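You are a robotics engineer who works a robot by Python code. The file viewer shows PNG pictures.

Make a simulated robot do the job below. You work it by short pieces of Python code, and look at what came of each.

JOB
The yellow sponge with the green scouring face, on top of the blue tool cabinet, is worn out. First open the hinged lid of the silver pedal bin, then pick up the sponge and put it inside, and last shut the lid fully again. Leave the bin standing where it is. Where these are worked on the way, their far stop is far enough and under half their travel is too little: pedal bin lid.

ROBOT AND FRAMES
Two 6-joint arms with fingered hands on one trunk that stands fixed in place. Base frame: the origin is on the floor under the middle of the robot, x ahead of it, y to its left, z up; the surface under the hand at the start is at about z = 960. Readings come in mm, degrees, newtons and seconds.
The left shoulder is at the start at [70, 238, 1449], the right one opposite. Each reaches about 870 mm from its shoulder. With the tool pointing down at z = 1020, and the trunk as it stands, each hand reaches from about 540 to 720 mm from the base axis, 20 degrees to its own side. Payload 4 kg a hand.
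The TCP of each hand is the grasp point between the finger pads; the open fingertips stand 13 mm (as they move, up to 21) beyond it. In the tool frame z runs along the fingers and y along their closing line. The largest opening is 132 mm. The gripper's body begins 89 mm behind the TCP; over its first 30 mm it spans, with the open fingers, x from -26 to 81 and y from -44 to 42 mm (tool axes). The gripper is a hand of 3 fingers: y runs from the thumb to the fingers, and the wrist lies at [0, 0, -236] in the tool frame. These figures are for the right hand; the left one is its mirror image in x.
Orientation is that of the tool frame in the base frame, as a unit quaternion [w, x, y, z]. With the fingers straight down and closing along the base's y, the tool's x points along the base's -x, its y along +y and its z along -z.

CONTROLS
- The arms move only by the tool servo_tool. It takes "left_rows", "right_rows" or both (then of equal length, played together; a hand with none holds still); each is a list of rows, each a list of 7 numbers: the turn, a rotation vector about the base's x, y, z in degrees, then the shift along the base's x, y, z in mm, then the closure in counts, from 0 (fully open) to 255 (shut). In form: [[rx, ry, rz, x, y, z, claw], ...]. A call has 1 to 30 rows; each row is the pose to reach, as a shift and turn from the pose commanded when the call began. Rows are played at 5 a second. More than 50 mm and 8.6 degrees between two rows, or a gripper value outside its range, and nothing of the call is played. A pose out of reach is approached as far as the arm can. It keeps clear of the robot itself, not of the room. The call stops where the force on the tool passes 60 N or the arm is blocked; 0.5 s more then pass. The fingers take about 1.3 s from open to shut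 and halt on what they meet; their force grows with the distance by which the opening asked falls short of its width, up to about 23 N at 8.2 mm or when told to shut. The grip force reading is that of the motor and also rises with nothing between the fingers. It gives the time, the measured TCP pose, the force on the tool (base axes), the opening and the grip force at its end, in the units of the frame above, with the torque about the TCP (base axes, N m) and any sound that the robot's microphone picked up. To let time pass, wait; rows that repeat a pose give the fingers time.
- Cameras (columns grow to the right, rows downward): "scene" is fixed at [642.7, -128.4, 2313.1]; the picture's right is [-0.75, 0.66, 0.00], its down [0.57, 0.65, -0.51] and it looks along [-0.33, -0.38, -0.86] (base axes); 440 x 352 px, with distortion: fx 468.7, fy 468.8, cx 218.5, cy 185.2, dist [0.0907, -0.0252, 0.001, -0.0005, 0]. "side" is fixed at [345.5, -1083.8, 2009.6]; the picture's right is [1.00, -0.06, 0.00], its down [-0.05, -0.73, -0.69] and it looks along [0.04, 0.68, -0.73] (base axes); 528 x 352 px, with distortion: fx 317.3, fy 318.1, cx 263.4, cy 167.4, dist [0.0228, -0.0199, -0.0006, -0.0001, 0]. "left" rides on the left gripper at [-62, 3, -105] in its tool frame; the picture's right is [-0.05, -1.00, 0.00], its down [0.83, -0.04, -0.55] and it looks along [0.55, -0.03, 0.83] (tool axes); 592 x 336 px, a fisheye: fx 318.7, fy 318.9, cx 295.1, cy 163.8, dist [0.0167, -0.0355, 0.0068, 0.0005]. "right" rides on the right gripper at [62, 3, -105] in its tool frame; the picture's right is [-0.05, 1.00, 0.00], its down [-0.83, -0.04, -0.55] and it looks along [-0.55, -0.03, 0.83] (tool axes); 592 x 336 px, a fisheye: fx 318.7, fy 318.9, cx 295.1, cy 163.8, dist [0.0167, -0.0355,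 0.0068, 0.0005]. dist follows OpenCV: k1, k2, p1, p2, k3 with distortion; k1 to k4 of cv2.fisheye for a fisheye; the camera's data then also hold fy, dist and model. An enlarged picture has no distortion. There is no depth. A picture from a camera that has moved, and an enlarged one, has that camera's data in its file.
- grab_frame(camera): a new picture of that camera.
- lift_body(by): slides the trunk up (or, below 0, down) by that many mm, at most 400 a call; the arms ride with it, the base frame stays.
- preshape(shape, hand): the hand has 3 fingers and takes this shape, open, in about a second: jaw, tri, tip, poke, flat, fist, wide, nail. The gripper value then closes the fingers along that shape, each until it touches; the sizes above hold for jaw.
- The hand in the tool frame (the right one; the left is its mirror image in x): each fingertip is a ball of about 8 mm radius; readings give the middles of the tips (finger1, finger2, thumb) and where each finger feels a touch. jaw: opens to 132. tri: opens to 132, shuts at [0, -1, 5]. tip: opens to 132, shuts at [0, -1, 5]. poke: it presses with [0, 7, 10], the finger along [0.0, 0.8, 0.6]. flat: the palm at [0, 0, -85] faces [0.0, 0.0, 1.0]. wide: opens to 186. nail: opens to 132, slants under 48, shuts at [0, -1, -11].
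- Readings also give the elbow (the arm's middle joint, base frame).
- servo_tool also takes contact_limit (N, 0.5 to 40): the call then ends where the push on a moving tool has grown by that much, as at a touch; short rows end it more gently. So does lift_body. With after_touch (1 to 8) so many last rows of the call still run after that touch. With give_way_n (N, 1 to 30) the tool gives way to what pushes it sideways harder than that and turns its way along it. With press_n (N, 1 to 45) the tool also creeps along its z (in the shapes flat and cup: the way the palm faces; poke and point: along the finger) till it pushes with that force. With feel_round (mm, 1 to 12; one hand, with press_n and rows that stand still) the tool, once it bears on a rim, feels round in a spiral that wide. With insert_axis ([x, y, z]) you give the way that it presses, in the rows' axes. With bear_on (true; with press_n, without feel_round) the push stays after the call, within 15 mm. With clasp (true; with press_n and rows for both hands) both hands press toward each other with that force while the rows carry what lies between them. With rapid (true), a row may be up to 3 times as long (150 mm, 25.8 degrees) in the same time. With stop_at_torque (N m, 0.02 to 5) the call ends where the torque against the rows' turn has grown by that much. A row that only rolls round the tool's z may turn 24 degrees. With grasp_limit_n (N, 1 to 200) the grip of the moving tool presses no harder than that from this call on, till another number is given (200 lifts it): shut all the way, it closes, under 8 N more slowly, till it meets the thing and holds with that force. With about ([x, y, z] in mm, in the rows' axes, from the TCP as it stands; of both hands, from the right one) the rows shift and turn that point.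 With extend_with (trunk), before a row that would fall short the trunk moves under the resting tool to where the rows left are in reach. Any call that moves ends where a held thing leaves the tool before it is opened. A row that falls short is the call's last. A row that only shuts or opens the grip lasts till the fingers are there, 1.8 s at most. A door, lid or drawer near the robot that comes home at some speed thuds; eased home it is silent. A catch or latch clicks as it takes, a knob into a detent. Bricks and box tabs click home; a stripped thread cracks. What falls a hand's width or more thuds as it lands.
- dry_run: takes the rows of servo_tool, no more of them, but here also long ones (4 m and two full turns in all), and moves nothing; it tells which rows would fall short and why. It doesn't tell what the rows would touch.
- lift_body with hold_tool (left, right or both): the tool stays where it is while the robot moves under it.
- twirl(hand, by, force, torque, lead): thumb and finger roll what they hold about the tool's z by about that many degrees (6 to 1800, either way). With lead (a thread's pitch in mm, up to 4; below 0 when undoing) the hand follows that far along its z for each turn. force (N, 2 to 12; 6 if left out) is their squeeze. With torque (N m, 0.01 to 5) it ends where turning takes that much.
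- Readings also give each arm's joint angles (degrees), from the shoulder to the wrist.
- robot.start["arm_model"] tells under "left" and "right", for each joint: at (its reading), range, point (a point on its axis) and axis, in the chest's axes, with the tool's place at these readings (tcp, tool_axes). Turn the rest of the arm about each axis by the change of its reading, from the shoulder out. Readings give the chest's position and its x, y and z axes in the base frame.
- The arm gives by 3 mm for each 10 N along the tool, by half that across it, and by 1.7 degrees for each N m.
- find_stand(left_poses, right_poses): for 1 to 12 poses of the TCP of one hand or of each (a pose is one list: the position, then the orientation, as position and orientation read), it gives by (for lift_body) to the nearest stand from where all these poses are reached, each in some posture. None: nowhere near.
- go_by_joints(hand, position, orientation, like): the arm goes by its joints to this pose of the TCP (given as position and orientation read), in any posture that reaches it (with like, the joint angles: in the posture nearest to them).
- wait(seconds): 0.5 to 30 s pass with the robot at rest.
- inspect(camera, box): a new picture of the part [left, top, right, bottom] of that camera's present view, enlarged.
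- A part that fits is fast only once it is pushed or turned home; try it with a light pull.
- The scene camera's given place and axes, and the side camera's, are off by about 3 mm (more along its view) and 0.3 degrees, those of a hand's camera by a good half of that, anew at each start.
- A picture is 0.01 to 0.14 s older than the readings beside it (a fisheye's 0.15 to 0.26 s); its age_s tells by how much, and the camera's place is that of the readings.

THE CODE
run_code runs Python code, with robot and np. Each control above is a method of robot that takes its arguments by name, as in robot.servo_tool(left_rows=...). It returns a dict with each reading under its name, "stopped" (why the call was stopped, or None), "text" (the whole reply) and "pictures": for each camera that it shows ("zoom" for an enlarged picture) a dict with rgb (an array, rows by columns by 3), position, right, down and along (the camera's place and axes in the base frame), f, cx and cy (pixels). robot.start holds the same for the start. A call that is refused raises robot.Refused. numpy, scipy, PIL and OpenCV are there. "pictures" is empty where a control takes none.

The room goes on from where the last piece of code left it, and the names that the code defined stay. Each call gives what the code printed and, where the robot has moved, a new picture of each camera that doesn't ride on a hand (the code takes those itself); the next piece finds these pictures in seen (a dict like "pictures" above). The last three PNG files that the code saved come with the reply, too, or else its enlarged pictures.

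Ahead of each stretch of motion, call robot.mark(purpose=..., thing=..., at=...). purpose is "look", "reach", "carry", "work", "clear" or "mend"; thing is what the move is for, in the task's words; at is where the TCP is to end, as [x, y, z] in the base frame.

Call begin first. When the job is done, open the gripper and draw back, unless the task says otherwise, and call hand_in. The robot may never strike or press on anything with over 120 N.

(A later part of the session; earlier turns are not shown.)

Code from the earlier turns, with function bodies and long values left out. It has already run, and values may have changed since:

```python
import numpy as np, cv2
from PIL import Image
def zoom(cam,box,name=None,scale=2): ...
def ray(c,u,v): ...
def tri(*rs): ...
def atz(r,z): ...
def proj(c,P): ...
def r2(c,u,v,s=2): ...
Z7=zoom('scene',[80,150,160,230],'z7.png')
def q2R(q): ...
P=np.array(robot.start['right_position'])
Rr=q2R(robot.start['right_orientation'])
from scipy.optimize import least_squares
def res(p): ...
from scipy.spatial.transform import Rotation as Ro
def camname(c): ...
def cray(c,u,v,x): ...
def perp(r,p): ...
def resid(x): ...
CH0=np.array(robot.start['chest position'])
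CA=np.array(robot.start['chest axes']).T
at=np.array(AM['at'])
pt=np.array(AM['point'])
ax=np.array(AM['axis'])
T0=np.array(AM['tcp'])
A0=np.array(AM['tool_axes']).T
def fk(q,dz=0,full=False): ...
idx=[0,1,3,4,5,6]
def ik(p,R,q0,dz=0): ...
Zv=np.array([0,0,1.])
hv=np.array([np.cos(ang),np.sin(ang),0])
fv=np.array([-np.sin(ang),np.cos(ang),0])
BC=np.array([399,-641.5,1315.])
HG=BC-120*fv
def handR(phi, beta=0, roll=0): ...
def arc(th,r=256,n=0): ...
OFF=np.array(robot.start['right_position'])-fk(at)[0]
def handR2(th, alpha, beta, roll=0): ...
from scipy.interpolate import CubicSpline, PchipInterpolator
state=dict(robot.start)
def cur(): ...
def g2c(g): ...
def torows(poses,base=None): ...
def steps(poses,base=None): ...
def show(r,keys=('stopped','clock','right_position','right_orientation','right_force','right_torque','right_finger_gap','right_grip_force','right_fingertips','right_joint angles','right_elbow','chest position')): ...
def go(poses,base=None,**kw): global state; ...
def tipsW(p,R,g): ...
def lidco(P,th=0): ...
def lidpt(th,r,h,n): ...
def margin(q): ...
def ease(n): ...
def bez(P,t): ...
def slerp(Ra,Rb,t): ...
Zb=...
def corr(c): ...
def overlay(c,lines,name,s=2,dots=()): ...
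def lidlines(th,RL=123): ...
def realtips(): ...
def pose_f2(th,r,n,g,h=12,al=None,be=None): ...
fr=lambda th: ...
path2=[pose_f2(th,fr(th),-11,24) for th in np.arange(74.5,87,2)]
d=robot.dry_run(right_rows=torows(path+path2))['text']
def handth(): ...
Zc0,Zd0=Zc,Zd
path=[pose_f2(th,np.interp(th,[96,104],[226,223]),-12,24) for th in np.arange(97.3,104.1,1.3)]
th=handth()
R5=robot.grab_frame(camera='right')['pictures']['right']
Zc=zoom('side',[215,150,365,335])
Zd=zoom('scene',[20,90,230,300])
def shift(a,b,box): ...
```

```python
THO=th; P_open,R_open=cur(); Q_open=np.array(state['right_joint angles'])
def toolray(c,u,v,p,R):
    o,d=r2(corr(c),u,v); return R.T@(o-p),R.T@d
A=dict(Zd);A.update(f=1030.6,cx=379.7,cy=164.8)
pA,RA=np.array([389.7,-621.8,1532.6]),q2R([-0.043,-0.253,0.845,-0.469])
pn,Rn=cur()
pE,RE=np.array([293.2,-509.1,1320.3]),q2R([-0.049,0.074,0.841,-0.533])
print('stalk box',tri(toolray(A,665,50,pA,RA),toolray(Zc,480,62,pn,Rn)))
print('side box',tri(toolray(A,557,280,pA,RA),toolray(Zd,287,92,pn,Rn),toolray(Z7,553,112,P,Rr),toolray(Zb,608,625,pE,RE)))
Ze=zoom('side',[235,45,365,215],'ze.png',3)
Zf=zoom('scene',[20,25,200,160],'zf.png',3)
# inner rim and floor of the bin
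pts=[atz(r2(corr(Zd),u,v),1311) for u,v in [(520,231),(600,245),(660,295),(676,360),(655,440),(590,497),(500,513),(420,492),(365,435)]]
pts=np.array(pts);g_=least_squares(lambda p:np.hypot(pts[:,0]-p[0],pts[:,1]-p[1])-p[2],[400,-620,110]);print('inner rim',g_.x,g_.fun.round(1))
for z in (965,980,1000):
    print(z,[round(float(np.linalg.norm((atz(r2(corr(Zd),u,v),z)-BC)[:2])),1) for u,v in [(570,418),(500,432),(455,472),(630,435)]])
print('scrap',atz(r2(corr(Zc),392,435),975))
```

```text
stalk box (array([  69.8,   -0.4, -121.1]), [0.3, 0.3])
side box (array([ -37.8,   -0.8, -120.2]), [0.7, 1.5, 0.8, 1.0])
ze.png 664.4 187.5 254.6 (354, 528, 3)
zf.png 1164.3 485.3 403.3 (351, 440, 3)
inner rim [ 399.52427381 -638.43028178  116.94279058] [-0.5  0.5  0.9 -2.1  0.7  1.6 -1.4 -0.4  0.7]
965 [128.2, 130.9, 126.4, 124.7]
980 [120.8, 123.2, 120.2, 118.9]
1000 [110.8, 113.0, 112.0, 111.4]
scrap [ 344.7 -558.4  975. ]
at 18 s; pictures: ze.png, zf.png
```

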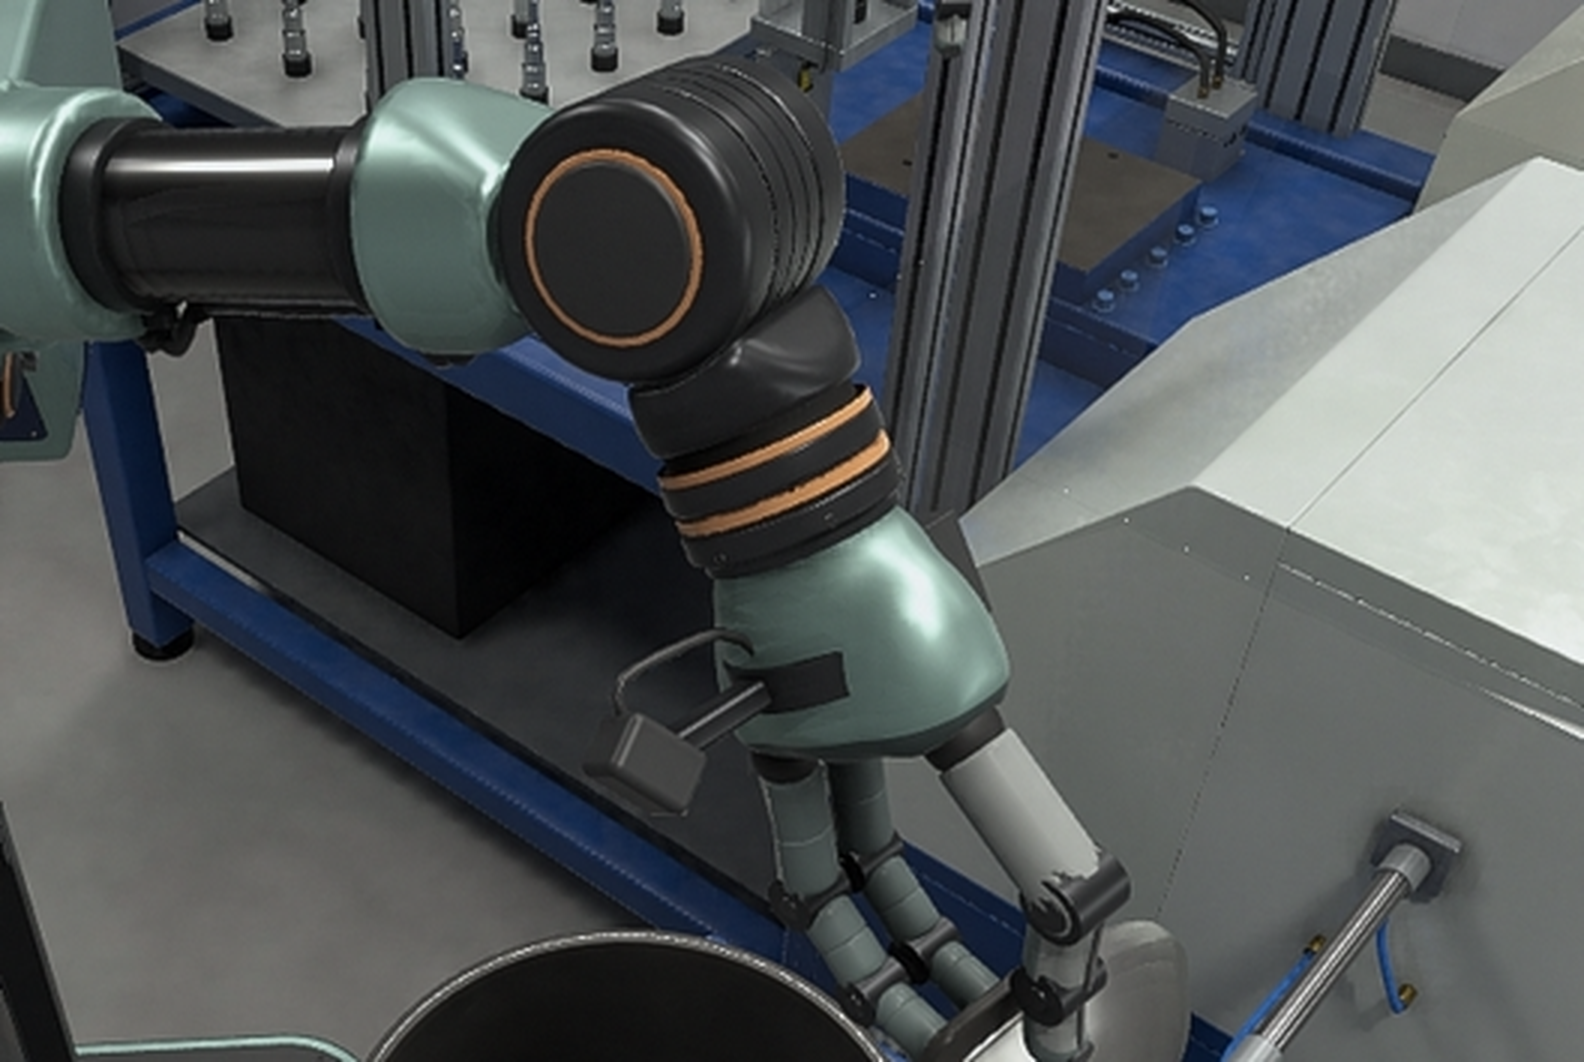

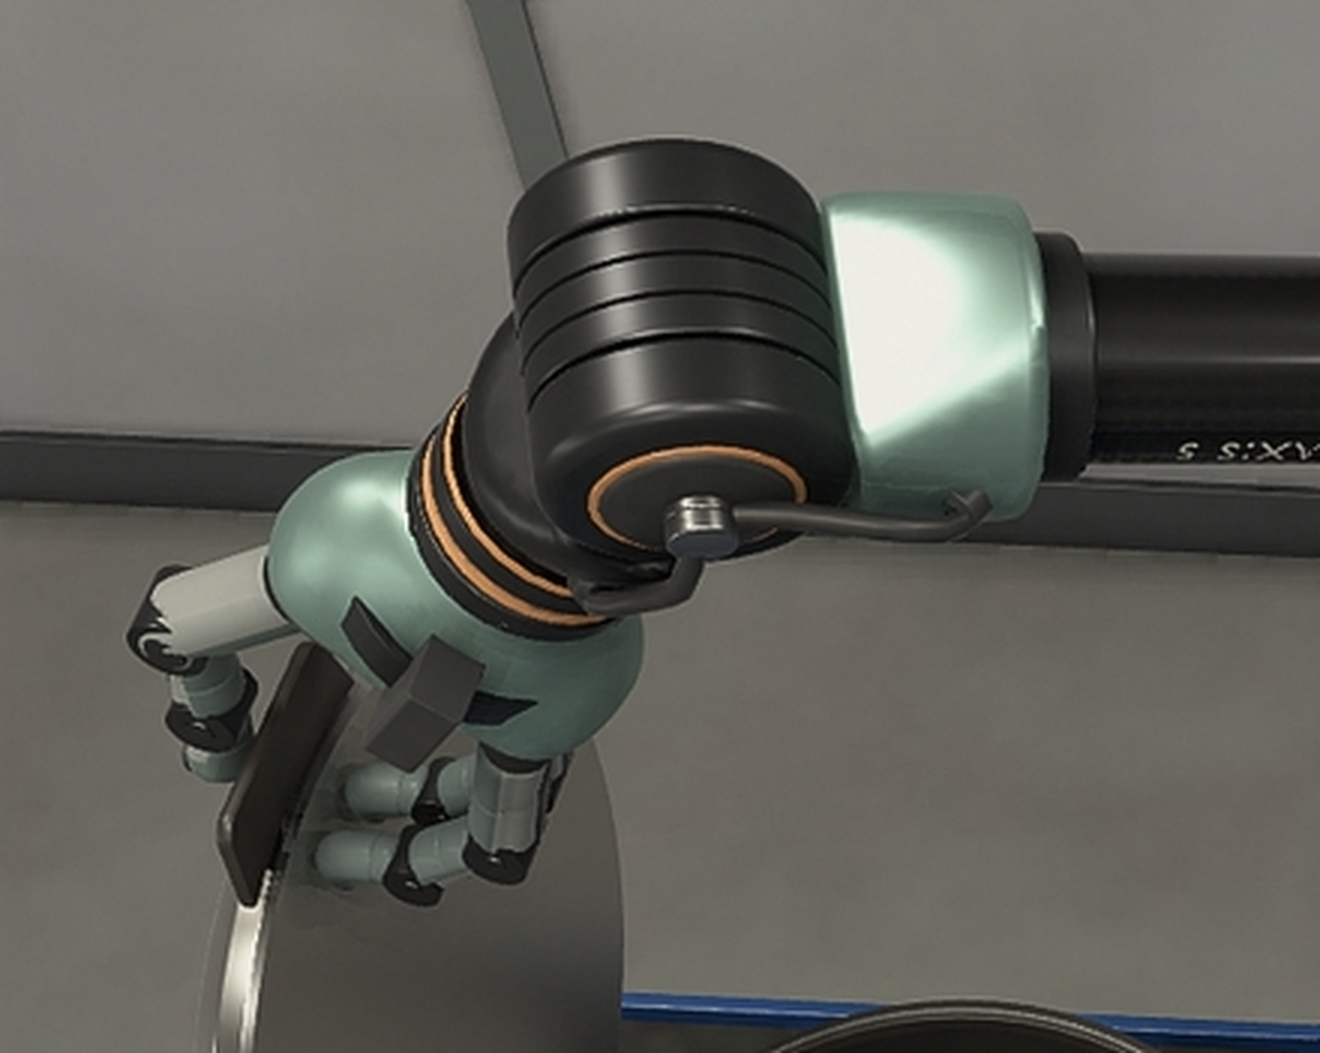

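```python
BCc=np.array([399.,-640.5]);RIM=1313.
def spheres(p,R,g,q,dz=0,held=False):
    d=g/2+8.5;k=40+0.22*g
    S_=[([0,0,-200],33),([0,0,-165],33),([0,18,-115],30),([0,-18,-115],30),([70,0,-121],20),([45,0,-130],14),([-38,0,-120],20)]
    for x,s in ((12,1),(-12,1),(0,-1)):
        S_+=[([x,s*d,5],8.5),([x,s*(d+k)/2+s*2,-17],11),([x,s*k,-38],13),([x,s*(k+32)/2,-62],10)]
    if held: S_+=[([x,y,0],20) for x in (-32,0,32) for y in (-17,17)]
    out=[(p+R@np.array(c,float),r,'hand%d'%i) for i,(c,r) in enumerate(S_)]
    _,_,J=fk(q,dz,True);W=p-236*R[:,2];o=W-J[5]
    out.append((W,55,'wrist'))
    for t in np.linspace(0,.85,10): out.append((J[4]+o+(J[5]-J[4])*t,37,'fore'))
    out.append((J[3]+o,65,'elbow'));out.append(((J[3]+J[4])/2+o,50,'elbow2'))
    return out
def d_bin(c):
    rho=np.linalg.norm(c[:2]-BCc);dr=max(116.5-rho,rho-124,0);dzz=max(c[2]-RIM,0);return np.hypot(dr,dzz)
def d_lid(c,th):
    r,h,n=lidco(c,th);rho=np.hypot(r-120,h)
    top=np.interp(rho,[0,60,105,125],[38,33,20,4])
    a=np.hypot(max(rho-125,0),max(-4-n,n-top,0))
    b=np.linalg.norm([max(r-264,235-r,0),max(abs(h)-38,0),max(-4-n,n-1.5,0)])
    return min(a,b)
RA_,RB_=np.array([750,-491,1102.]),np.array([912,-330,1092.])
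def d_rod(c):
    t=np.clip((c-RA_)@(RB_-RA_)/np.sum((RB_-RA_)**2),0,1);return np.linalg.norm(c-RA_-t*(RB_-RA_))-25
def clear(p,R,g,q,th=96,dz=0,held=False):
    S_=spheres(p,R,g,q,dz,held)
    f=lambda fn:min((round(float(fn(c)-r)),nm) for c,r,nm in S_)
    return f(d_bin),f(lambda c:d_lid(c,th)),f(d_rod)[0]
SP=np.array([606,-576.5,982.]);ys=np.array([.622,.783,0]);ys/=np.linalg.norm(ys)
def spR(tau,sig=0,yaw=0):
    y=Ro.from_euler('z',yaw,degrees=True).apply(ys);z=-Zv;x=np.cross(y,z)
    R=np.stack([x,y,z],1)
    return R@Ro.from_euler('x',sig,degrees=True).as_matrix()@Ro.from_euler('y',-tau,degrees=True).as_matrix()
for dz in (0,-100):
  for tau in (10,15,20,25,30):
    for sig in (0,6):
        R=spR(tau,sig);q,e=ik(SP-OFF,R,[20,140,0,40,-50,60,60],dz)
        print(dz,tau,sig,(SP-236*R[:,2]).round(0),q.round(0),round(e,1),clear(SP,R,90,q,dz=dz))
print()
for yaw in (0,40,76):
  for z in (1360,1200,1120,1080,1050,1020):
    R=spR(0,0,yaw);p=np.array([*BCc,z])-15*R[:,0];q,e=ik(p-OFF,R,at)
    print(yaw,z,q.round(0),round(e,1),clear(p,R,90,q,held=True))
```

```text
0 10 0 [ 574. -551. 1214.] [  50.   30.    0.   27. -163.   71.  102.] 0.0 ((-1, 'fore'), (133, 'wrist'), 99)
0 10 6 [ 589. -532. 1213.] [  45.   30.    0.   35. -164.   75.  104.] 14.6 ((17, 'fore'), (151, 'wrist'), 95)
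0 15 0 [ 558. -539. 1210.] [  40.   31.    0.   42. -161.   72.  106.] 0.0 ((-5, 'fore'), (143, 'wrist'), 100)
0 15 6 [ 573. -520. 1209.] [  39.   31.    0.   44. -164.   74.  107.] 11.7 ((16, 'fore'), (160, 'wrist'), 101)
0 20 0 [ 543. -526. 1204.] [  34.   32.    0.   51. -161.   70.  110.] 0.0 ((-5, 'fore'), (155, 'wrist'), 102)
0 20 6 [ 557. -508. 1203.] [  34.   31.    0.   51. -164.   72.  110.] 11.4 ((16, 'fore'), (171, 'wrist'), 103)
0 25 0 [ 528. -514. 1196.] [  28.   32.    0.   57. -162.   67.  114.] 0.0 ((-3, 'fore'), (168, 'wrist'), 104)
0 25 6 [ 542. -497. 1195.] [  29.   32.    0.   57. -164.   69.  112.] 13.1 ((17, 'fore'), (183, 'wrist'), 105)
0 30 0 [ 514. -503. 1186.] [  24.   32.    0.   63. -164.   63.  117.] 0.0 ((0, 'fore'), (184, 'wrist'), 105)
0 30 6 [ 527. -486. 1185.] [  24.   33.    0.   62. -164.   65.  114.] 16.4 ((20, 'fore'), (197, 'wrist'), 107)
-100 10 0 [ 574. -551. 1214.] [-66. 142.   0.  65. -26.  33. 111.] 25.6 ((-11, 'fore'), (133, 'wrist'), 99)
-100 10 6 [ 589. -532. 1213.] [-66. 144.   0.  66. -34.  34. 119.] 29.9 ((9, 'fore'), (149, 'fore'), 95)
-100 15 0 [ 558. -539. 1210.] [-66. 142.   0.  67. -31.  28. 116.] 16.3 ((-9, 'fore'), (143, 'wrist'), 100)
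-100 15 6 [ 573. -520. 1209.] [-66. 144.   0.  68. -40.  30. 125.] 21.0 ((11, 'fore'), (160, 'wrist'), 101)
-100 20 0 [ 543. -526. 1204.] [-66. 142.   0.  69. -38.  23. 123.] 8.1 ((-6, 'fore'), (155, 'wrist'), 102)
-100 20 6 [ 557. -508. 1203.] [-66. 144.   0.  70. -49.  26. 134.] 13.1 ((13, 'fore'), (171, 'wrist'), 103)
-100 25 0 [ 528. -514. 1196.] [  30.   38.    0.   72. -158.   82.  116.] 0.0 ((-11, 'fore'), (168, 'wrist'), 104)
-100 25 6 [ 542. -497. 1195.] [-66. 144.   0.  73. -63.  22. 147.] 6.8 ((16, 'fore'), (183, 'wrist'), 105)
-100 30 0 [ 514. -503. 1186.] [  25.   39.    0.   77. -159.   78.  120.] 0.0 ((-8, 'fore'), (184, 'wrist'), 105)
-100 30 6 [ 527. -486. 1185.] [-66. 144.   0.  76. -83.  20. 168.] 2.4 ((19, 'fore'), (197, 'wrist'), 107)

0 1360 [ -6. 114.   0.  71. -66.  92. 112.] 0.0 ((61, 'hand19'), (51, 'hand19'), 376)
0 1200 [-10.  97.   0.  78. -82.  82. 117.] 0.0 ((38, 'hand13'), (46, 'hand6'), 301)
0 1120 [   4.   74.    0.   76. -106.   90.  115.] 0.0 ((5, 'fore'), (51, 'wrist'), 283)
0 1080 [   5.   69.    0.   73. -112.   89.  113.] 0.0 ((-31, 'fore'), (47, 'wrist'), 279)
0 1050 [   6.   64.    0.   70. -116.   88.  111.] 0.0 ((-37, 'fore'), (50, 'wrist'), 278)
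0 1020 [   8.   60.    0.   67. -120.   86.  108.] 0.0 ((-37, 'fore'), (60, 'wrist'), 281)
40 1360 [ -5. 114.   0.  73. -65.  91.  73.] 0.0 ((61, 'hand19'), (55, 'hand17'), 375)
40 1200 [-11.  97.   0.  80. -81.  81.  79.] 0.0 ((38, 'hand13'), (63, 'hand3'), 301)
40 1120 [   4.   74.    0.   78. -107.   91.   77.] 0.0 ((4, 'fore'), (57, 'wrist'), 287)
40 1080 [   5.   68.    0.   75. -112.   89.   74.] 0.0 ((-32, 'fore'), (53, 'wrist'), 287)
40 1050 [   6.   64.    0.   72. -116.   88.   72.] 0.0 ((-37, 'fore'), (55, 'wrist'), 291)
40 1020 [   7.   60.    0.   69. -121.   86.   70.] 0.0 ((-37, 'fore'), (66, 'wrist'), 290)
76 1360 [ -3. 113.   0.  76. -67.  93.  40.] 0.0 ((61, 'hand19'), (52, 'hand17'), 375)
76 1200 [ -2.  90.   0.  82. -90.  88.  45.] 1.4 ((38, 'hand13'), (68, 'hand3'), 301)
76 1120 [   0.   77.    0.   80. -103.   88.   43.] 0.0 ((11, 'fore'), (65, 'wrist'), 287)
76 1080 [   2.   70.    0.   78. -110.   88.   41.] 0.0 ((-29, 'fore'), (61, 'wrist'), 288)
76 1050 [   3.   65.    0.   75. -115.   87.   39.] 0.0 ((-37, 'fore'), (64, 'wrist'), 291)
76 1020 [   5.   61.    0.   72. -119.   86.   36.] 0.0 ((-36, 'fore'), (74, 'wrist'), 288)
at 18 s; pictures: none, as the robot has not moved
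```

```python
import itertools,time
t0=time.time()
def ikfast(p,R,q0,dz=0,it=25):
    q=np.array(q0,float)
    for _ in range(it):
        Rr_=np.eye(3);t=np.zeros(3);Js=[]
        for i in idx:
            a=ax[i]/np.linalg.norm(ax[i]);Js.append((Rr_@a,Rr_@pt[i]+t))
            an=np.radians(q[i]-at[i]);K=np.array([[0,-a[2],a[1]],[a[2],0,-a[0]],[-a[1],a[0],0]])
            Ri=np.eye(3)+np.sin(an)*K+(1-np.cos(an))*K@K
            t=t+Rr_@(pt[i]-Ri@pt[i]);Rr_=Rr_@Ri
        pc=Rr_@T0+t;Rc=Rr_@A0
        e=np.r_[CA.T@(p-CH0-[0,0,dz])-pc,200*cv2.Rodrigues(CA.T@R@Rc.T)[0].ravel()]
        if np.linalg.norm(e)<.3: break
        J=np.array([np.r_[np.cross(a,pc-o),200*a] for a,o in Js]).T
        dq=np.degrees(np.linalg.solve(J.T@J+25*np.eye(6),J.T@e));m=np.abs(dq).max()
        q[idx]+=dq*min(1,20/m)
    return q,np.linalg.norm(e)
res_=[]
for dz in (0,-100,-200,-300):
  for tau in (25,32,40,48):
    for sig in (0,5,10):
      for yaw in (0,-10,-20):
        R=spR(tau,sig,yaw)
        for br,q0 in (('up',[-50,140,0,75,-60,40,120]),('low',[30,32,0,60,-160,70,110])):
            q,e=ikfast(SP-OFF,R,q0,dz)
            if e<1:
                c=clear(SP,R,90,q,dz=dz)
                res_.append((br,dz,tau,sig,yaw,q.round(0).astype(int).tolist(),round(margin(q)),c[0]))
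print(time.time()-t0)
for br in ('up','low'):
    L=[r for r in res_ if r[0]==br and (r[6]>-3)]
    L.sort(key=lambda r:-min(r[7][0],25+3*r[6]))
    for r in L[:14]: print(r)
```

```text
1.670471429824829
('up', -200, 32, 10, -10, [-54, 147, 0, 79, -77, 36, 167], 0, (23, 'hand17'))
('up', -300, 32, 10, -10, [-41, 147, 0, 81, -70, 45, 156], 0, (23, 'hand17'))
('up', -200, 25, 10, -10, [-56, 148, 0, 72, -58, 40, 149], -1, (25, 'hand17'))
('up', -300, 25, 10, -10, [-44, 148, 0, 72, -56, 50, 143], -1, (25, 'hand17'))
('up', -200, 25, 5, -20, [-56, 148, 0, 71, -55, 41, 157], -1, (21, 'hand17'))
('up', -300, 25, 5, -20, [-45, 148, 0, 71, -53, 51, 151], -1, (21, 'hand17'))
('up', -300, 40, 10, -10, [-39, 146, 0, 88, -89, 43, 173], -1, (21, 'hand17'))
('up', -200, 25, 10, 0, [-53, 145, 0, 76, -62, 36, 142], 2, (20, 'fore'))
('up', -200, 32, 5, -10, [-52, 144, 0, 82, -79, 33, 169], 3, (20, 'hand17'))
('up', -200, 32, 10, 0, [-51, 143, 0, 83, -84, 32, 162], 4, (20, 'fore'))
('up', -300, 32, 5, -10, [-39, 144, 0, 83, -71, 43, 157], 3, (20, 'fore'))
('up', -300, 32, 5, -20, [-42, 148, 0, 79, -67, 47, 164], -1, (20, 'hand17'))
('up', -200, 32, 5, -20, [-55, 148, 0, 78, -73, 38, 174], -2, (20, 'hand17'))
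('up', -300, 40, 10, 0, [-35, 140, 0, 92, -96, 39, 166], 6, (19, 'fore'))
('low', -300, 48, 5, 0, [30, 47, 0, 99, -164, 91, 123], 0, (10, 'fore'))
('low', -200, 40, 5, 0, [25, 42, 0, 91, -165, 86, 122], -1, (8, 'fore'))
('low', -200, 32, 0, -10, [33, 39, 0, 84, -165, 94, 128], -1, (6, 'fore'))
('low', -300, 32, 0, -10, [45, 40, 0, 84, -166, 105, 123], -2, (6, 'fore'))
('low', -100, 25, 5, 0, [31, 35, 0, 71, -165, 85, 115], -1, (5, 'fore'))
('low', -200, 48, 0, 0, [17, 47, 0, 97, -164, 75, 132], 0, (5, 'fore'))
('low', -300, 40, 5, 0, [37, 44, 0, 93, -163, 98, 117], 1, (5, 'fore'))
('low', -100, 25, 0, -10, [32, 35, 0, 70, -164, 85, 126], 0, (3, 'fore'))
('low', -200, 32, 5, 0, [32, 40, 0, 84, -163, 93, 117], 1, (3, 'fore'))
('low', -300, 25, 5, 0, [51, 38, 0, 77, -166, 109, 109], -2, (3, 'fore'))
('low', -300, 32, 5, 0, [44, 41, 0, 85, -164, 104, 112], 0, (3, 'fore'))
('low', -100, 40, 0, 0, [17, 39, 0, 84, -165, 69, 126], -1, (2, 'wrist'))
('low', -300, 25, 0, -10, [51, 38, 0, 77, -165, 109, 120], -1, (2, 'fore'))
('low', 0, 32, 0, 0, [22, 32, 0, 64, -165, 61, 119], -1, (0, 'wrist'))
at 18 s; pictures: none, as the robot has not moved
```

```python
for dz in (-130,-180,-240):
  for tau in (26,30,34):
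    for sig,yaw in ((0,-10),(0,-16),(3,-8),(3,-12),(4,-15)):
        R=spR(tau,sig,yaw);q,e=ikfast(SP+[0,0,3]-OFF,R,[-50,140,0,75,-60,40,120],dz)
        S_=spheres(SP+[0,0,3],R,88,q,dz)
        arm=min((round(float(d_bin(c)-r)),nm) for c,r,nm in S_ if not nm.startswith('hand'))
        hand=min((round(float(d_bin(c)-r)),nm) for c,r,nm in S_ if nm.startswith('hand'))
        print(dz,tau,sig,yaw,q.round(0).astype(int).tolist(),round(margin(q)),arm,hand)
```

```text
-130 26 0 -10 [-62, 143, 0, 74, -61, 25, 155] 4 (10, 'fore') (19, 'hand17')
-130 26 0 -16 [-63, 145, 0, 73, -61, 27, 162] 2 (19, 'fore') (18, 'hand17')
-130 26 3 -8 [-62, 145, 0, 73, -62, 26, 154] 2 (17, 'fore') (21, 'hand17')
-130 26 3 -12 [-63, 146, 0, 72, -61, 28, 157] 1 (23, 'fore') (20, 'hand17')
-130 26 4 -15 [-64, 147, 0, 71, -59, 30, 159] 0 (31, 'fore') (21, 'hand17')
-130 30 0 -10 [-61, 143, 0, 78, -78, 23, 172] 0 (14, 'fore') (18, 'hand17')
-130 30 0 -16 [-62, 145, 0, 76, -76, 26, 176] -4 (24, 'fore') (17, 'hand17')
-130 30 3 -8 [-61, 144, 0, 77, -78, 24, 169] 3 (20, 'fore') (20, 'hand17')
-130 30 3 -12 [-62, 146, 0, 76, -75, 26, 172] 0 (27, 'fore') (19, 'hand17')
-130 30 4 -15 [-63, 147, 0, 75, -73, 29, 173] -1 (35, 'fore') (20, 'hand17')
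-130 34 0 -10 [-60, 143, 0, 81, -96, 23, 190] -18 (18, 'fore') (17, 'hand17')
-130 34 0 -16 [-62, 146, 0, 80, -91, 26, 192] -20 (30, 'fore') (17, 'hand17')
-130 34 3 -8 [-61, 144, 0, 81, -95, 24, 186] -14 (23, 'fore') (19, 'hand17')
-130 34 3 -12 [-62, 146, 0, 79, -91, 26, 187] -15 (31, 'fore') (18, 'hand17')
-130 34 4 -15 [-63, 148, 0, 78, -87, 28, 186] -14 (40, 'fore') (19, 'hand17')
-180 26 0 -10 [-54, 142, 0, 77, -62, 30, 153] 5 (4, 'fore') (19, 'hand17')
-180 26 0 -16 [-55, 144, 0, 76, -61, 32, 159] 3 (14, 'fore') (18, 'hand17')
-180 26 3 -8 [-54, 143, 0, 76, -62, 32, 151] 4 (11, 'fore') (21, 'hand17')
-180 26 3 -12 [-55, 144, 0, 75, -61, 33, 155] 3 (17, 'fore') (20, 'hand17')
-180 26 4 -15 [-57, 146, 0, 74, -60, 35, 157] 1 (25, 'fore') (21, 'hand17')
-180 30 0 -10 [-53, 141, 0, 81, -76, 28, 167] 5 (8, 'fore') (18, 'hand17')
-180 30 0 -16 [-54, 144, 0, 79, -74, 31, 172] 0 (18, 'fore') (17, 'hand17')
-180 30 3 -8 [-53, 143, 0, 80, -76, 29, 164] 4 (14, 'fore') (20, 'hand17')
-180 30 3 -12 [-54, 144, 0, 79, -74, 31, 167] 3 (21, 'fore') (19, 'hand17')
-180 30 4 -15 [-56, 146, 0, 78, -72, 33, 169] 1 (29, 'fore') (20, 'hand17')
-180 34 0 -10 [-52, 141, 0, 85, -91, 28, 181] -9 (12, 'fore') (17, 'hand17')
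-180 34 0 -16 [-54, 144, 0, 83, -87, 30, 185] -13 (24, 'fore') (17, 'hand17')
-180 34 3 -8 [-53, 142, 0, 84, -90, 29, 178] -6 (17, 'fore') (19, 'hand17')
-180 34 3 -12 [-54, 144, 0, 83, -87, 30, 180] -8 (25, 'fore') (18, 'hand17')
-180 34 4 -15 [-55, 146, 0, 81, -84, 33, 180] -8 (33, 'fore') (19, 'hand17')
-240 26 0 -10 [-45, 141, 0, 78, -61, 37, 149] 6 (0, 'fore') (19, 'hand17')
-240 26 0 -16 [-47, 143, 0, 77, -60, 39, 156] 4 (10, 'fore') (18, 'hand17')
-240 26 3 -8 [-46, 142, 0, 78, -61, 38, 147] 5 (7, 'fore') (21, 'hand17')
-240 26 3 -12 [-47, 144, 0, 77, -60, 40, 151] 3 (13, 'fore') (20, 'hand17')
-240 26 4 -15 [-48, 145, 0, 75, -59, 42, 154] 2 (21, 'fore') (21, 'hand17')
-240 30 0 -10 [-44, 140, 0, 83, -72, 35, 160] 7 (4, 'fore') (18, 'hand17')
-240 30 0 -16 [-45, 143, 0, 81, -71, 37, 166] 4 (14, 'fore') (17, 'hand17')
-240 30 3 -8 [-45, 142, 0, 82, -72, 36, 157] 5 (10, 'fore') (20, 'hand17')
-240 30 3 -12 [-46, 143, 0, 81, -71, 37, 161] 4 (16, 'fore') (19, 'hand17')
-240 30 4 -15 [-47, 145, 0, 79, -69, 39, 163] 2 (25, 'fore') (20, 'hand17')
-240 34 0 -10 [-43, 140, 0, 86, -84, 33, 171] 1 (8, 'fore') (17, 'hand17')
-240 34 0 -16 [-45, 143, 0, 85, -82, 36, 176] -4 (19, 'fore') (17, 'hand17')
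-240 34 3 -8 [-44, 141, 0, 86, -84, 34, 168] 4 (13, 'fore') (19, 'hand17')
-240 34 3 -12 [-45, 143, 0, 85, -82, 36, 171] 1 (20, 'fore') (18, 'hand17')
-240 34 4 -15 [-46, 145, 0, 83, -79, 38, 173] -1 (29, 'fore') (19, 'hand17')
at 18 s; pictures: none, as the robot has not moved
```

```python
def binpt(h,f,z): return np.array([*(BC[:2]+h*hv[:2]+f*fv[:2]),z])
def check(path,q0,th=96,dz=0,held=False,verbose=True):
    q=np.array(q0,float)
    for (p,R,c),s in zip(path,steps(path)):
        q,e=ikfast(p-OFF,R,q,dz);g=132*(1-c/255)
        if verbose: print(p.round(0),s,round(g),q.round(0).astype(int).tolist(),round(margin(q)),round(e,1),clear(p,R,g,q,th,dz,held))
    return q
def resample(fn,n,wrot=3.5,easef=ease):
    u=np.linspace(0,1,400);ps=[fn(x) for x in u]
    ds=[np.hypot(np.linalg.norm(b[0]-a[0]),wrot*np.degrees(Ro.from_matrix(b[1]@a[1].T).magnitude())) for a,b in zip(ps[:-1],ps[1:])]
    s=np.r_[0,np.cumsum(ds)];s/=s[-1]
    return [fn(np.interp(t,s,u)) for t in easef(n)]
def ease2(n):
    t=np.arange(1,n+1)/n; return 0.2*t+0.8*(3*t**2-2*t**3)
def sm(t): t=np.clip(t,0,1); return 3*t*t-2*t**3
RS=spR(27,3,-10);DZ=-150
outw=np.array([.8,.6,0])
HOV=SP+12*outw+[0,0,100]
p0,Rs=cur()
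W=np.array([p0,p0+[0,0,16]+6*fv,p0+[0,0,32]+26*fv,binpt(45,-62,1590),binpt(150,-38,1520),binpt(215,-52,1380),HOV+[3,3,-DZ]])
s=np.r_[0,np.cumsum(np.linalg.norm(np.diff(W,axis=0),axis=1))];s/=s[-1]
cs=CubicSpline(s,W,bc_type='natural')
fn=lambda u:(cs(u),slerp(Rs,RS,sm((u-.08)/.85)),0)
path=resample(fn,26,easef=ease2)
path=[(p,R,g2c(min(88,24+16*(i+1)))) for i,(p,R,c) in enumerate(path)]
q=check(path,state['right_joint angles'])
for dz in (-50,-100,-150):
    print(dz,clear(path[-1][0]+[0,0,dz],RS,88,q,dz=dz))
print(robot.dry_run(right_rows=torows(path))['text'])
```

```text
[ 486. -755. 1564.] (7.3, 0.0) 40 [-11, 132, 0, 51, -64, 71, 24] 15 0.1 ((221, 'hand11'), (8, 'hand11'), 535)
[ 483. -751. 1575.] (11.6, 0.0) 56 [-11, 133, 0, 51, -63, 72, 24] 14 0.1 ((227, 'hand11'), (17, 'hand15'), 539)
[ 475. -742. 1585.] (15.5, 0.0) 72 [-8, 133, 0, 53, -64, 73, 25] 14 0.0 ((233, 'hand11'), (26, 'hand15'), 544)
[ 467. -727. 1593.] (19.0, 0.1) 88 [-4, 134, 0, 57, -67, 75, 28] 13 0.0 ((239, 'hand11'), (35, 'hand15'), 545)
[ 465. -705. 1596.] (22.0, 1.0) 88 [-1, 134, 0, 63, -68, 76, 33] 13 0.0 ((246, 'hand11'), (38, 'hand15'), 541)
[ 467. -681. 1594.] (24.2, 2.1) 88 [1, 135, 0, 68, -69, 76, 39] 12 0.0 ((245, 'hand11'), (42, 'hand15'), 531)
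[ 475. -658. 1588.] (25.5, 3.1) 88 [1, 137, 0, 72, -69, 76, 46] 10 0.0 ((237, 'hand11'), (47, 'hand15'), 515)
[ 485. -636. 1579.] (25.9, 4.3) 88 [0, 139, 0, 75, -67, 75, 54] 8 0.0 ((225, 'hand11'), (54, 'hand15'), 496)
[ 499. -617. 1567.] (26.0, 5.2) 88 [-2, 141, 0, 77, -66, 73, 62] 6 0.0 ((211, 'hand7'), (64, 'hand15'), 475)
[ 513. -602. 1553.] (25.9, 5.9) 88 [-5, 143, 0, 78, -64, 71, 71] 4 0.0 ((196, 'hand7'), (66, 'hand15'), 451)
[ 529. -589. 1536.] (25.9, 6.4) 88 [-9, 145, 0, 78, -62, 69, 79] 2 0.0 ((182, 'hand7'), (64, 'hand15'), 427)
[ 543. -578. 1517.] (25.8, 6.7) 88 [-12, 146, 0, 78, -60, 67, 87] 1 0.0 ((170, 'hand7'), (62, 'hand15'), 403)
[ 556. -570. 1497.] (25.7, 6.9) 88 [-15, 147, 0, 78, -59, 65, 96] 0 0.0 ((160, 'hand7'), (60, 'hand15'), 378)
[ 568. -563. 1475.] (25.6, 7.0) 88 [-18, 148, 0, 78, -58, 63, 104] -1 0.0 ((152, 'hand7'), (58, 'hand15'), 354)
[ 578. -558. 1452.] (25.6, 6.8) 88 [-21, 148, 0, 78, -57, 61, 112] -1 0.0 ((146, 'hand7'), (58, 'hand15'), 330)
[ 587. -554. 1428.] (25.6, 6.5) 88 [-24, 149, 0, 78, -56, 59, 119] -2 0.0 ((125, 'hand15'), (59, 'hand15'), 304)
[ 595. -552. 1404.] (25.6, 6.0) 88 [-27, 148, 0, 78, -56, 56, 126] -1 0.0 ((102, 'hand15'), (61, 'hand15'), 279)
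[ 601. -551. 1379.] (25.5, 5.4) 88 [-30, 148, 0, 78, -56, 54, 132] -1 0.0 ((80, 'hand15'), (66, 'hand15'), 254)
[ 606. -552. 1355.] (25.3, 4.6) 88 [-32, 148, 0, 78, -56, 51, 138] -1 0.0 ((62, 'hand15'), (70, 'hand16'), 230)
[ 610. -553. 1330.] (24.8, 3.6) 88 [-35, 147, 0, 78, -56, 49, 142] 0 0.0 ((51, 'hand16'), (76, 'hand16'), 207)
[ 613. -556. 1307.] (23.8, 2.4) 88 [-38, 147, 0, 78, -57, 46, 145] 0 0.0 ((41, 'hand16'), (81, 'hand17'), 186)
[ 615. -558. 1285.] (22.0, 1.3) 88 [-40, 146, 0, 78, -58, 44, 148] 1 0.0 ((35, 'hand17'), (87, 'hand17'), 167)
[ 616. -561. 1266.] (19.2, 0.3) 88 [-43, 146, 0, 77, -58, 42, 149] 1 0.0 ((35, 'hand17'), (93, 'hand17'), 151)
[ 617. -563. 1251.] (15.6, 0.0) 88 [-45, 146, 0, 77, -59, 41, 149] 1 0.3 ((35, 'hand17'), (99, 'hand17'), 138)
[ 618. -565. 1239.] (11.6, 0.0) 88 [-46, 146, 0, 77, -59, 39, 150] 1 0.1 ((35, 'hand17'), (105, 'hand17'), 129)
[ 619. -566. 1232.] (7.3, 0.0) 88 [-47, 146, 0, 76, -59, 39, 150] 1 0.1 ((35, 'hand17'), (108, 'hand17'), 123)
-50 ((35, 'hand17'), (131, 'hand3'), 90)
-100 ((35, 'hand17'), (140, 'wrist'), 68)
-150 ((35, 'hand17'), (154, 'wrist'), 58)
right hand would fall short: row 13, 14, 15, 16, 17, 18, 19, 20, 21 (row 13: joint 2 at its end (1 is at the shoulder); short by 16.0 mm and 4.0 degrees; another posture of the arm reaches the last pose; with extend_with the robot looks for a place from which the rows are in reach)
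right fingertips at the last pose, as now bent (base frame): [[628.0, -547.0, 1222.0], [642.0, -562.0, 1233.0], [604.0, -581.0, 1231.0]]
at 18 s; pictures: scene, side
```

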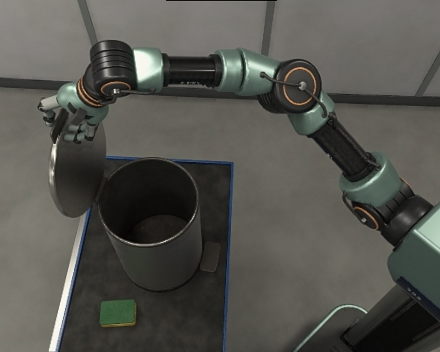

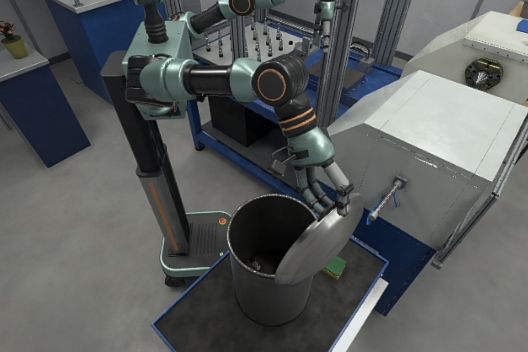

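```python
HOV=SP+6*outw+[0,0,100]
W=np.array([p0,p0+[0,0,16]+6*fv,p0+[0,0,32]+26*fv,binpt(45,-66,1585),binpt(138,-52,1505),binpt(196,-66,1375),HOV+[0,0,-DZ]])
s=np.r_[0,np.cumsum(np.linalg.norm(np.diff(W,axis=0),axis=1))];s/=s[-1]
cs=CubicSpline(s,W,bc_type='natural')
def fn(u):
    R=slerp(Rs,RS,sm((u-.08)/.88))
    k=np.sin(np.pi*np.clip((u-.15)/.85,0,1))**2
    return cs(u),Ro.from_rotvec(np.radians(2.5*k)*np.array([1,0,0])).as_matrix()@R,0
path=resample(fn,26,easef=ease2)
path=[(p,R,g2c(min(88,24+16*(i+1)))) for i,(p,R,c) in enumerate(path)]
q=check(path,state['right_joint angles'])
for dz in (-50,-100,-150):
    print(dz,clear(path[-1][0]+[0,0,dz],RS,88,q,dz=dz))
print(robot.dry_run(right_rows=torows(path))['text'])
# the grasp itself, as it would be with the trunk lowered
print(robot.dry_run(right_rows=torows(path+[(SP+[0,0,3-DZ],RS,g2c(88))]))['text'])
```

```text
[ 486. -755. 1564.] (7.1, 0.0) 40 [-11, 132, 0, 51, -64, 71, 24] 15 0.1 ((221, 'hand11'), (8, 'hand11'), 535)
[ 483. -751. 1574.] (11.2, 0.0) 56 [-11, 133, 0, 51, -63, 72, 24] 14 0.1 ((226, 'hand11'), (17, 'hand15'), 539)
[ 476. -743. 1584.] (14.9, 0.0) 72 [-9, 133, 0, 52, -64, 73, 25] 14 0.0 ((233, 'hand11'), (26, 'hand15'), 543)
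[ 468. -729. 1592.] (18.3, 0.1) 88 [-5, 134, 0, 57, -66, 75, 27] 13 0.0 ((238, 'hand11'), (34, 'hand15'), 544)
[ 466. -708. 1594.] (21.1, 1.0) 88 [-2, 134, 0, 62, -68, 75, 32] 13 0.0 ((243, 'hand11'), (36, 'hand15'), 540)
[ 469. -685. 1591.] (23.3, 2.0) 88 [0, 135, 0, 67, -69, 76, 39] 12 0.0 ((241, 'hand11'), (38, 'hand15'), 528)
[ 476. -663. 1584.] (24.5, 3.0) 88 [0, 136, 0, 72, -69, 75, 46] 11 0.0 ((232, 'hand11'), (39, 'hand15'), 512)
[ 487. -643. 1572.] (24.8, 4.2) 88 [-1, 138, 0, 75, -68, 74, 53] 9 0.0 ((219, 'hand11'), (44, 'hand15'), 491)
[ 500. -628. 1558.] (24.7, 5.1) 88 [-3, 139, 0, 76, -66, 73, 61] 8 0.0 ((203, 'hand7'), (53, 'hand15'), 469)
[ 513. -615. 1542.] (24.7, 5.8) 88 [-6, 140, 0, 77, -65, 71, 69] 7 0.0 ((186, 'hand7'), (49, 'hand15'), 445)
[ 527. -606. 1524.] (24.7, 6.2) 88 [-9, 142, 0, 77, -63, 69, 76] 5 0.0 ((170, 'hand7'), (44, 'hand15'), 421)
[ 540. -598. 1504.] (24.7, 6.6) 88 [-12, 142, 0, 77, -61, 67, 84] 5 0.0 ((155, 'hand7'), (40, 'hand15'), 396)
[ 553. -592. 1484.] (24.5, 6.7) 88 [-15, 143, 0, 77, -60, 65, 91] 4 0.0 ((143, 'hand7'), (37, 'hand15'), 372)
[ 564. -586. 1463.] (24.4, 6.8) 88 [-18, 144, 0, 76, -58, 63, 99] 3 0.0 ((133, 'hand7'), (35, 'hand15'), 349)
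[ 573. -582. 1441.] (24.3, 6.7) 88 [-21, 144, 0, 76, -57, 61, 106] 3 0.0 ((126, 'hand7'), (34, 'hand15'), 325)
[ 582. -578. 1419.] (24.3, 6.4) 88 [-24, 144, 0, 76, -57, 59, 113] 3 0.0 ((112, 'hand15'), (34, 'hand15'), 301)
[ 589. -576. 1396.] (24.2, 6.0) 88 [-27, 144, 0, 76, -56, 57, 120] 3 0.0 ((90, 'hand15'), (37, 'hand15'), 277)
[ 595. -574. 1372.] (24.1, 5.4) 88 [-30, 144, 0, 77, -56, 54, 127] 3 0.0 ((69, 'hand15'), (44, 'hand15'), 254)
[ 600. -573. 1349.] (23.8, 4.7) 88 [-32, 144, 0, 77, -57, 52, 133] 3 0.0 ((52, 'hand15'), (50, 'hand16'), 231)
[ 603. -572. 1326.] (23.3, 3.8) 88 [-35, 144, 0, 77, -58, 49, 138] 3 0.0 ((41, 'hand15'), (58, 'hand16'), 210)
[ 606. -572. 1304.] (22.3, 2.8) 88 [-37, 144, 0, 78, -58, 47, 143] 3 0.0 ((31, 'hand16'), (66, 'hand17'), 190)
[ 607. -572. 1283.] (20.7, 1.8) 88 [-40, 144, 0, 78, -59, 44, 146] 3 0.0 ((24, 'hand17'), (74, 'hand17'), 172)
[ 609. -572. 1265.] (18.2, 0.8) 88 [-42, 144, 0, 78, -60, 42, 148] 3 0.0 ((24, 'hand17'), (83, 'hand17'), 156)
[ 610. -572. 1250.] (15.0, 0.2) 88 [-44, 144, 0, 78, -61, 41, 149] 3 0.3 ((25, 'hand17'), (91, 'hand17'), 144)
[ 610. -573. 1239.] (11.2, 0.0) 88 [-45, 144, 0, 78, -61, 40, 150] 3 0.2 ((26, 'hand17'), (97, 'hand17'), 135)
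[ 611. -573. 1232.] (7.1, 0.0) 88 [-46, 144, 0, 78, -61, 39, 151] 3 0.1 ((26, 'hand17'), (102, 'hand17'), 130)
-50 ((26, 'hand17'), (122, 'hand6'), 99)
-100 ((26, 'hand17'), (134, 'wrist'), 78)
-150 ((26, 'hand17'), (147, 'wrist'), 67)
every row is in reach
right fingertips at the last pose, as now bent (base frame): [[620.0, -553.0, 1222.0], [634.0, -569.0, 1233.0], [596.0, -588.0, 1231.0]]
every row is in reach
right fingertips at the last pose, as now bent (base frame): [[615.0, -557.0, 1125.0], [630.0, -573.0, 1136.0], [591.0, -591.0, 1134.0]]
at 18 s; pictures: scene, side
```

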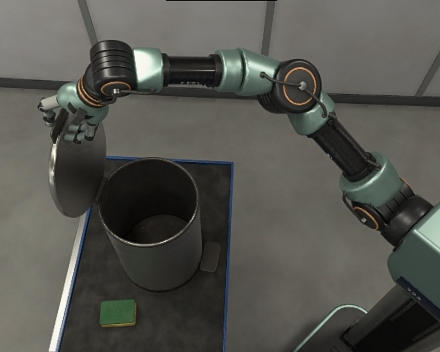

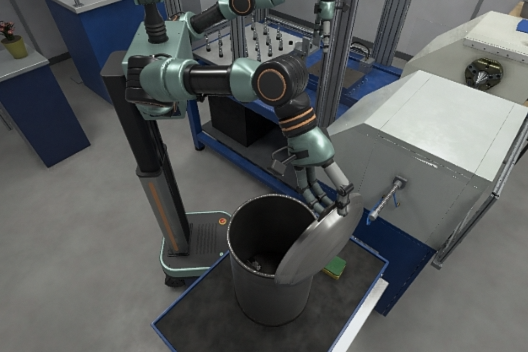

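```python
path_to_sponge=path
L0=robot.grab_frame(camera='left')['pictures']['left']
Image.fromarray(L0['rgb']).resize((1184,672),Image.LANCZOS).save('l0.png')
Zg=zoom('side',[190,0,400,160])
pl=np.array(state['left_position'])
overlay(Zg,[([pl+[0,0,-z] for z in (0,150)],(255,0,0)),([pl+[0,0,-z] for z in (150,500)],(0,255,0))],'zg.png',s=3)
overlay(L0,[([pl+[0,0,-z] for z in np.linspace(0,150,10)],(255,0,0)),([pl+[0,0,-z] for z in np.linspace(150,500,10)],(0,255,0))],'l0.png')
print(state['left_position'],state['left_elbow'])
```

```text
None 708.0 193.8 370.3 (354, 528, 3)
[641.4, 90.2, 1460.2] [344.2, 165.6, 1598.7]
at 18 s; pictures: zg.png, l0.png
```

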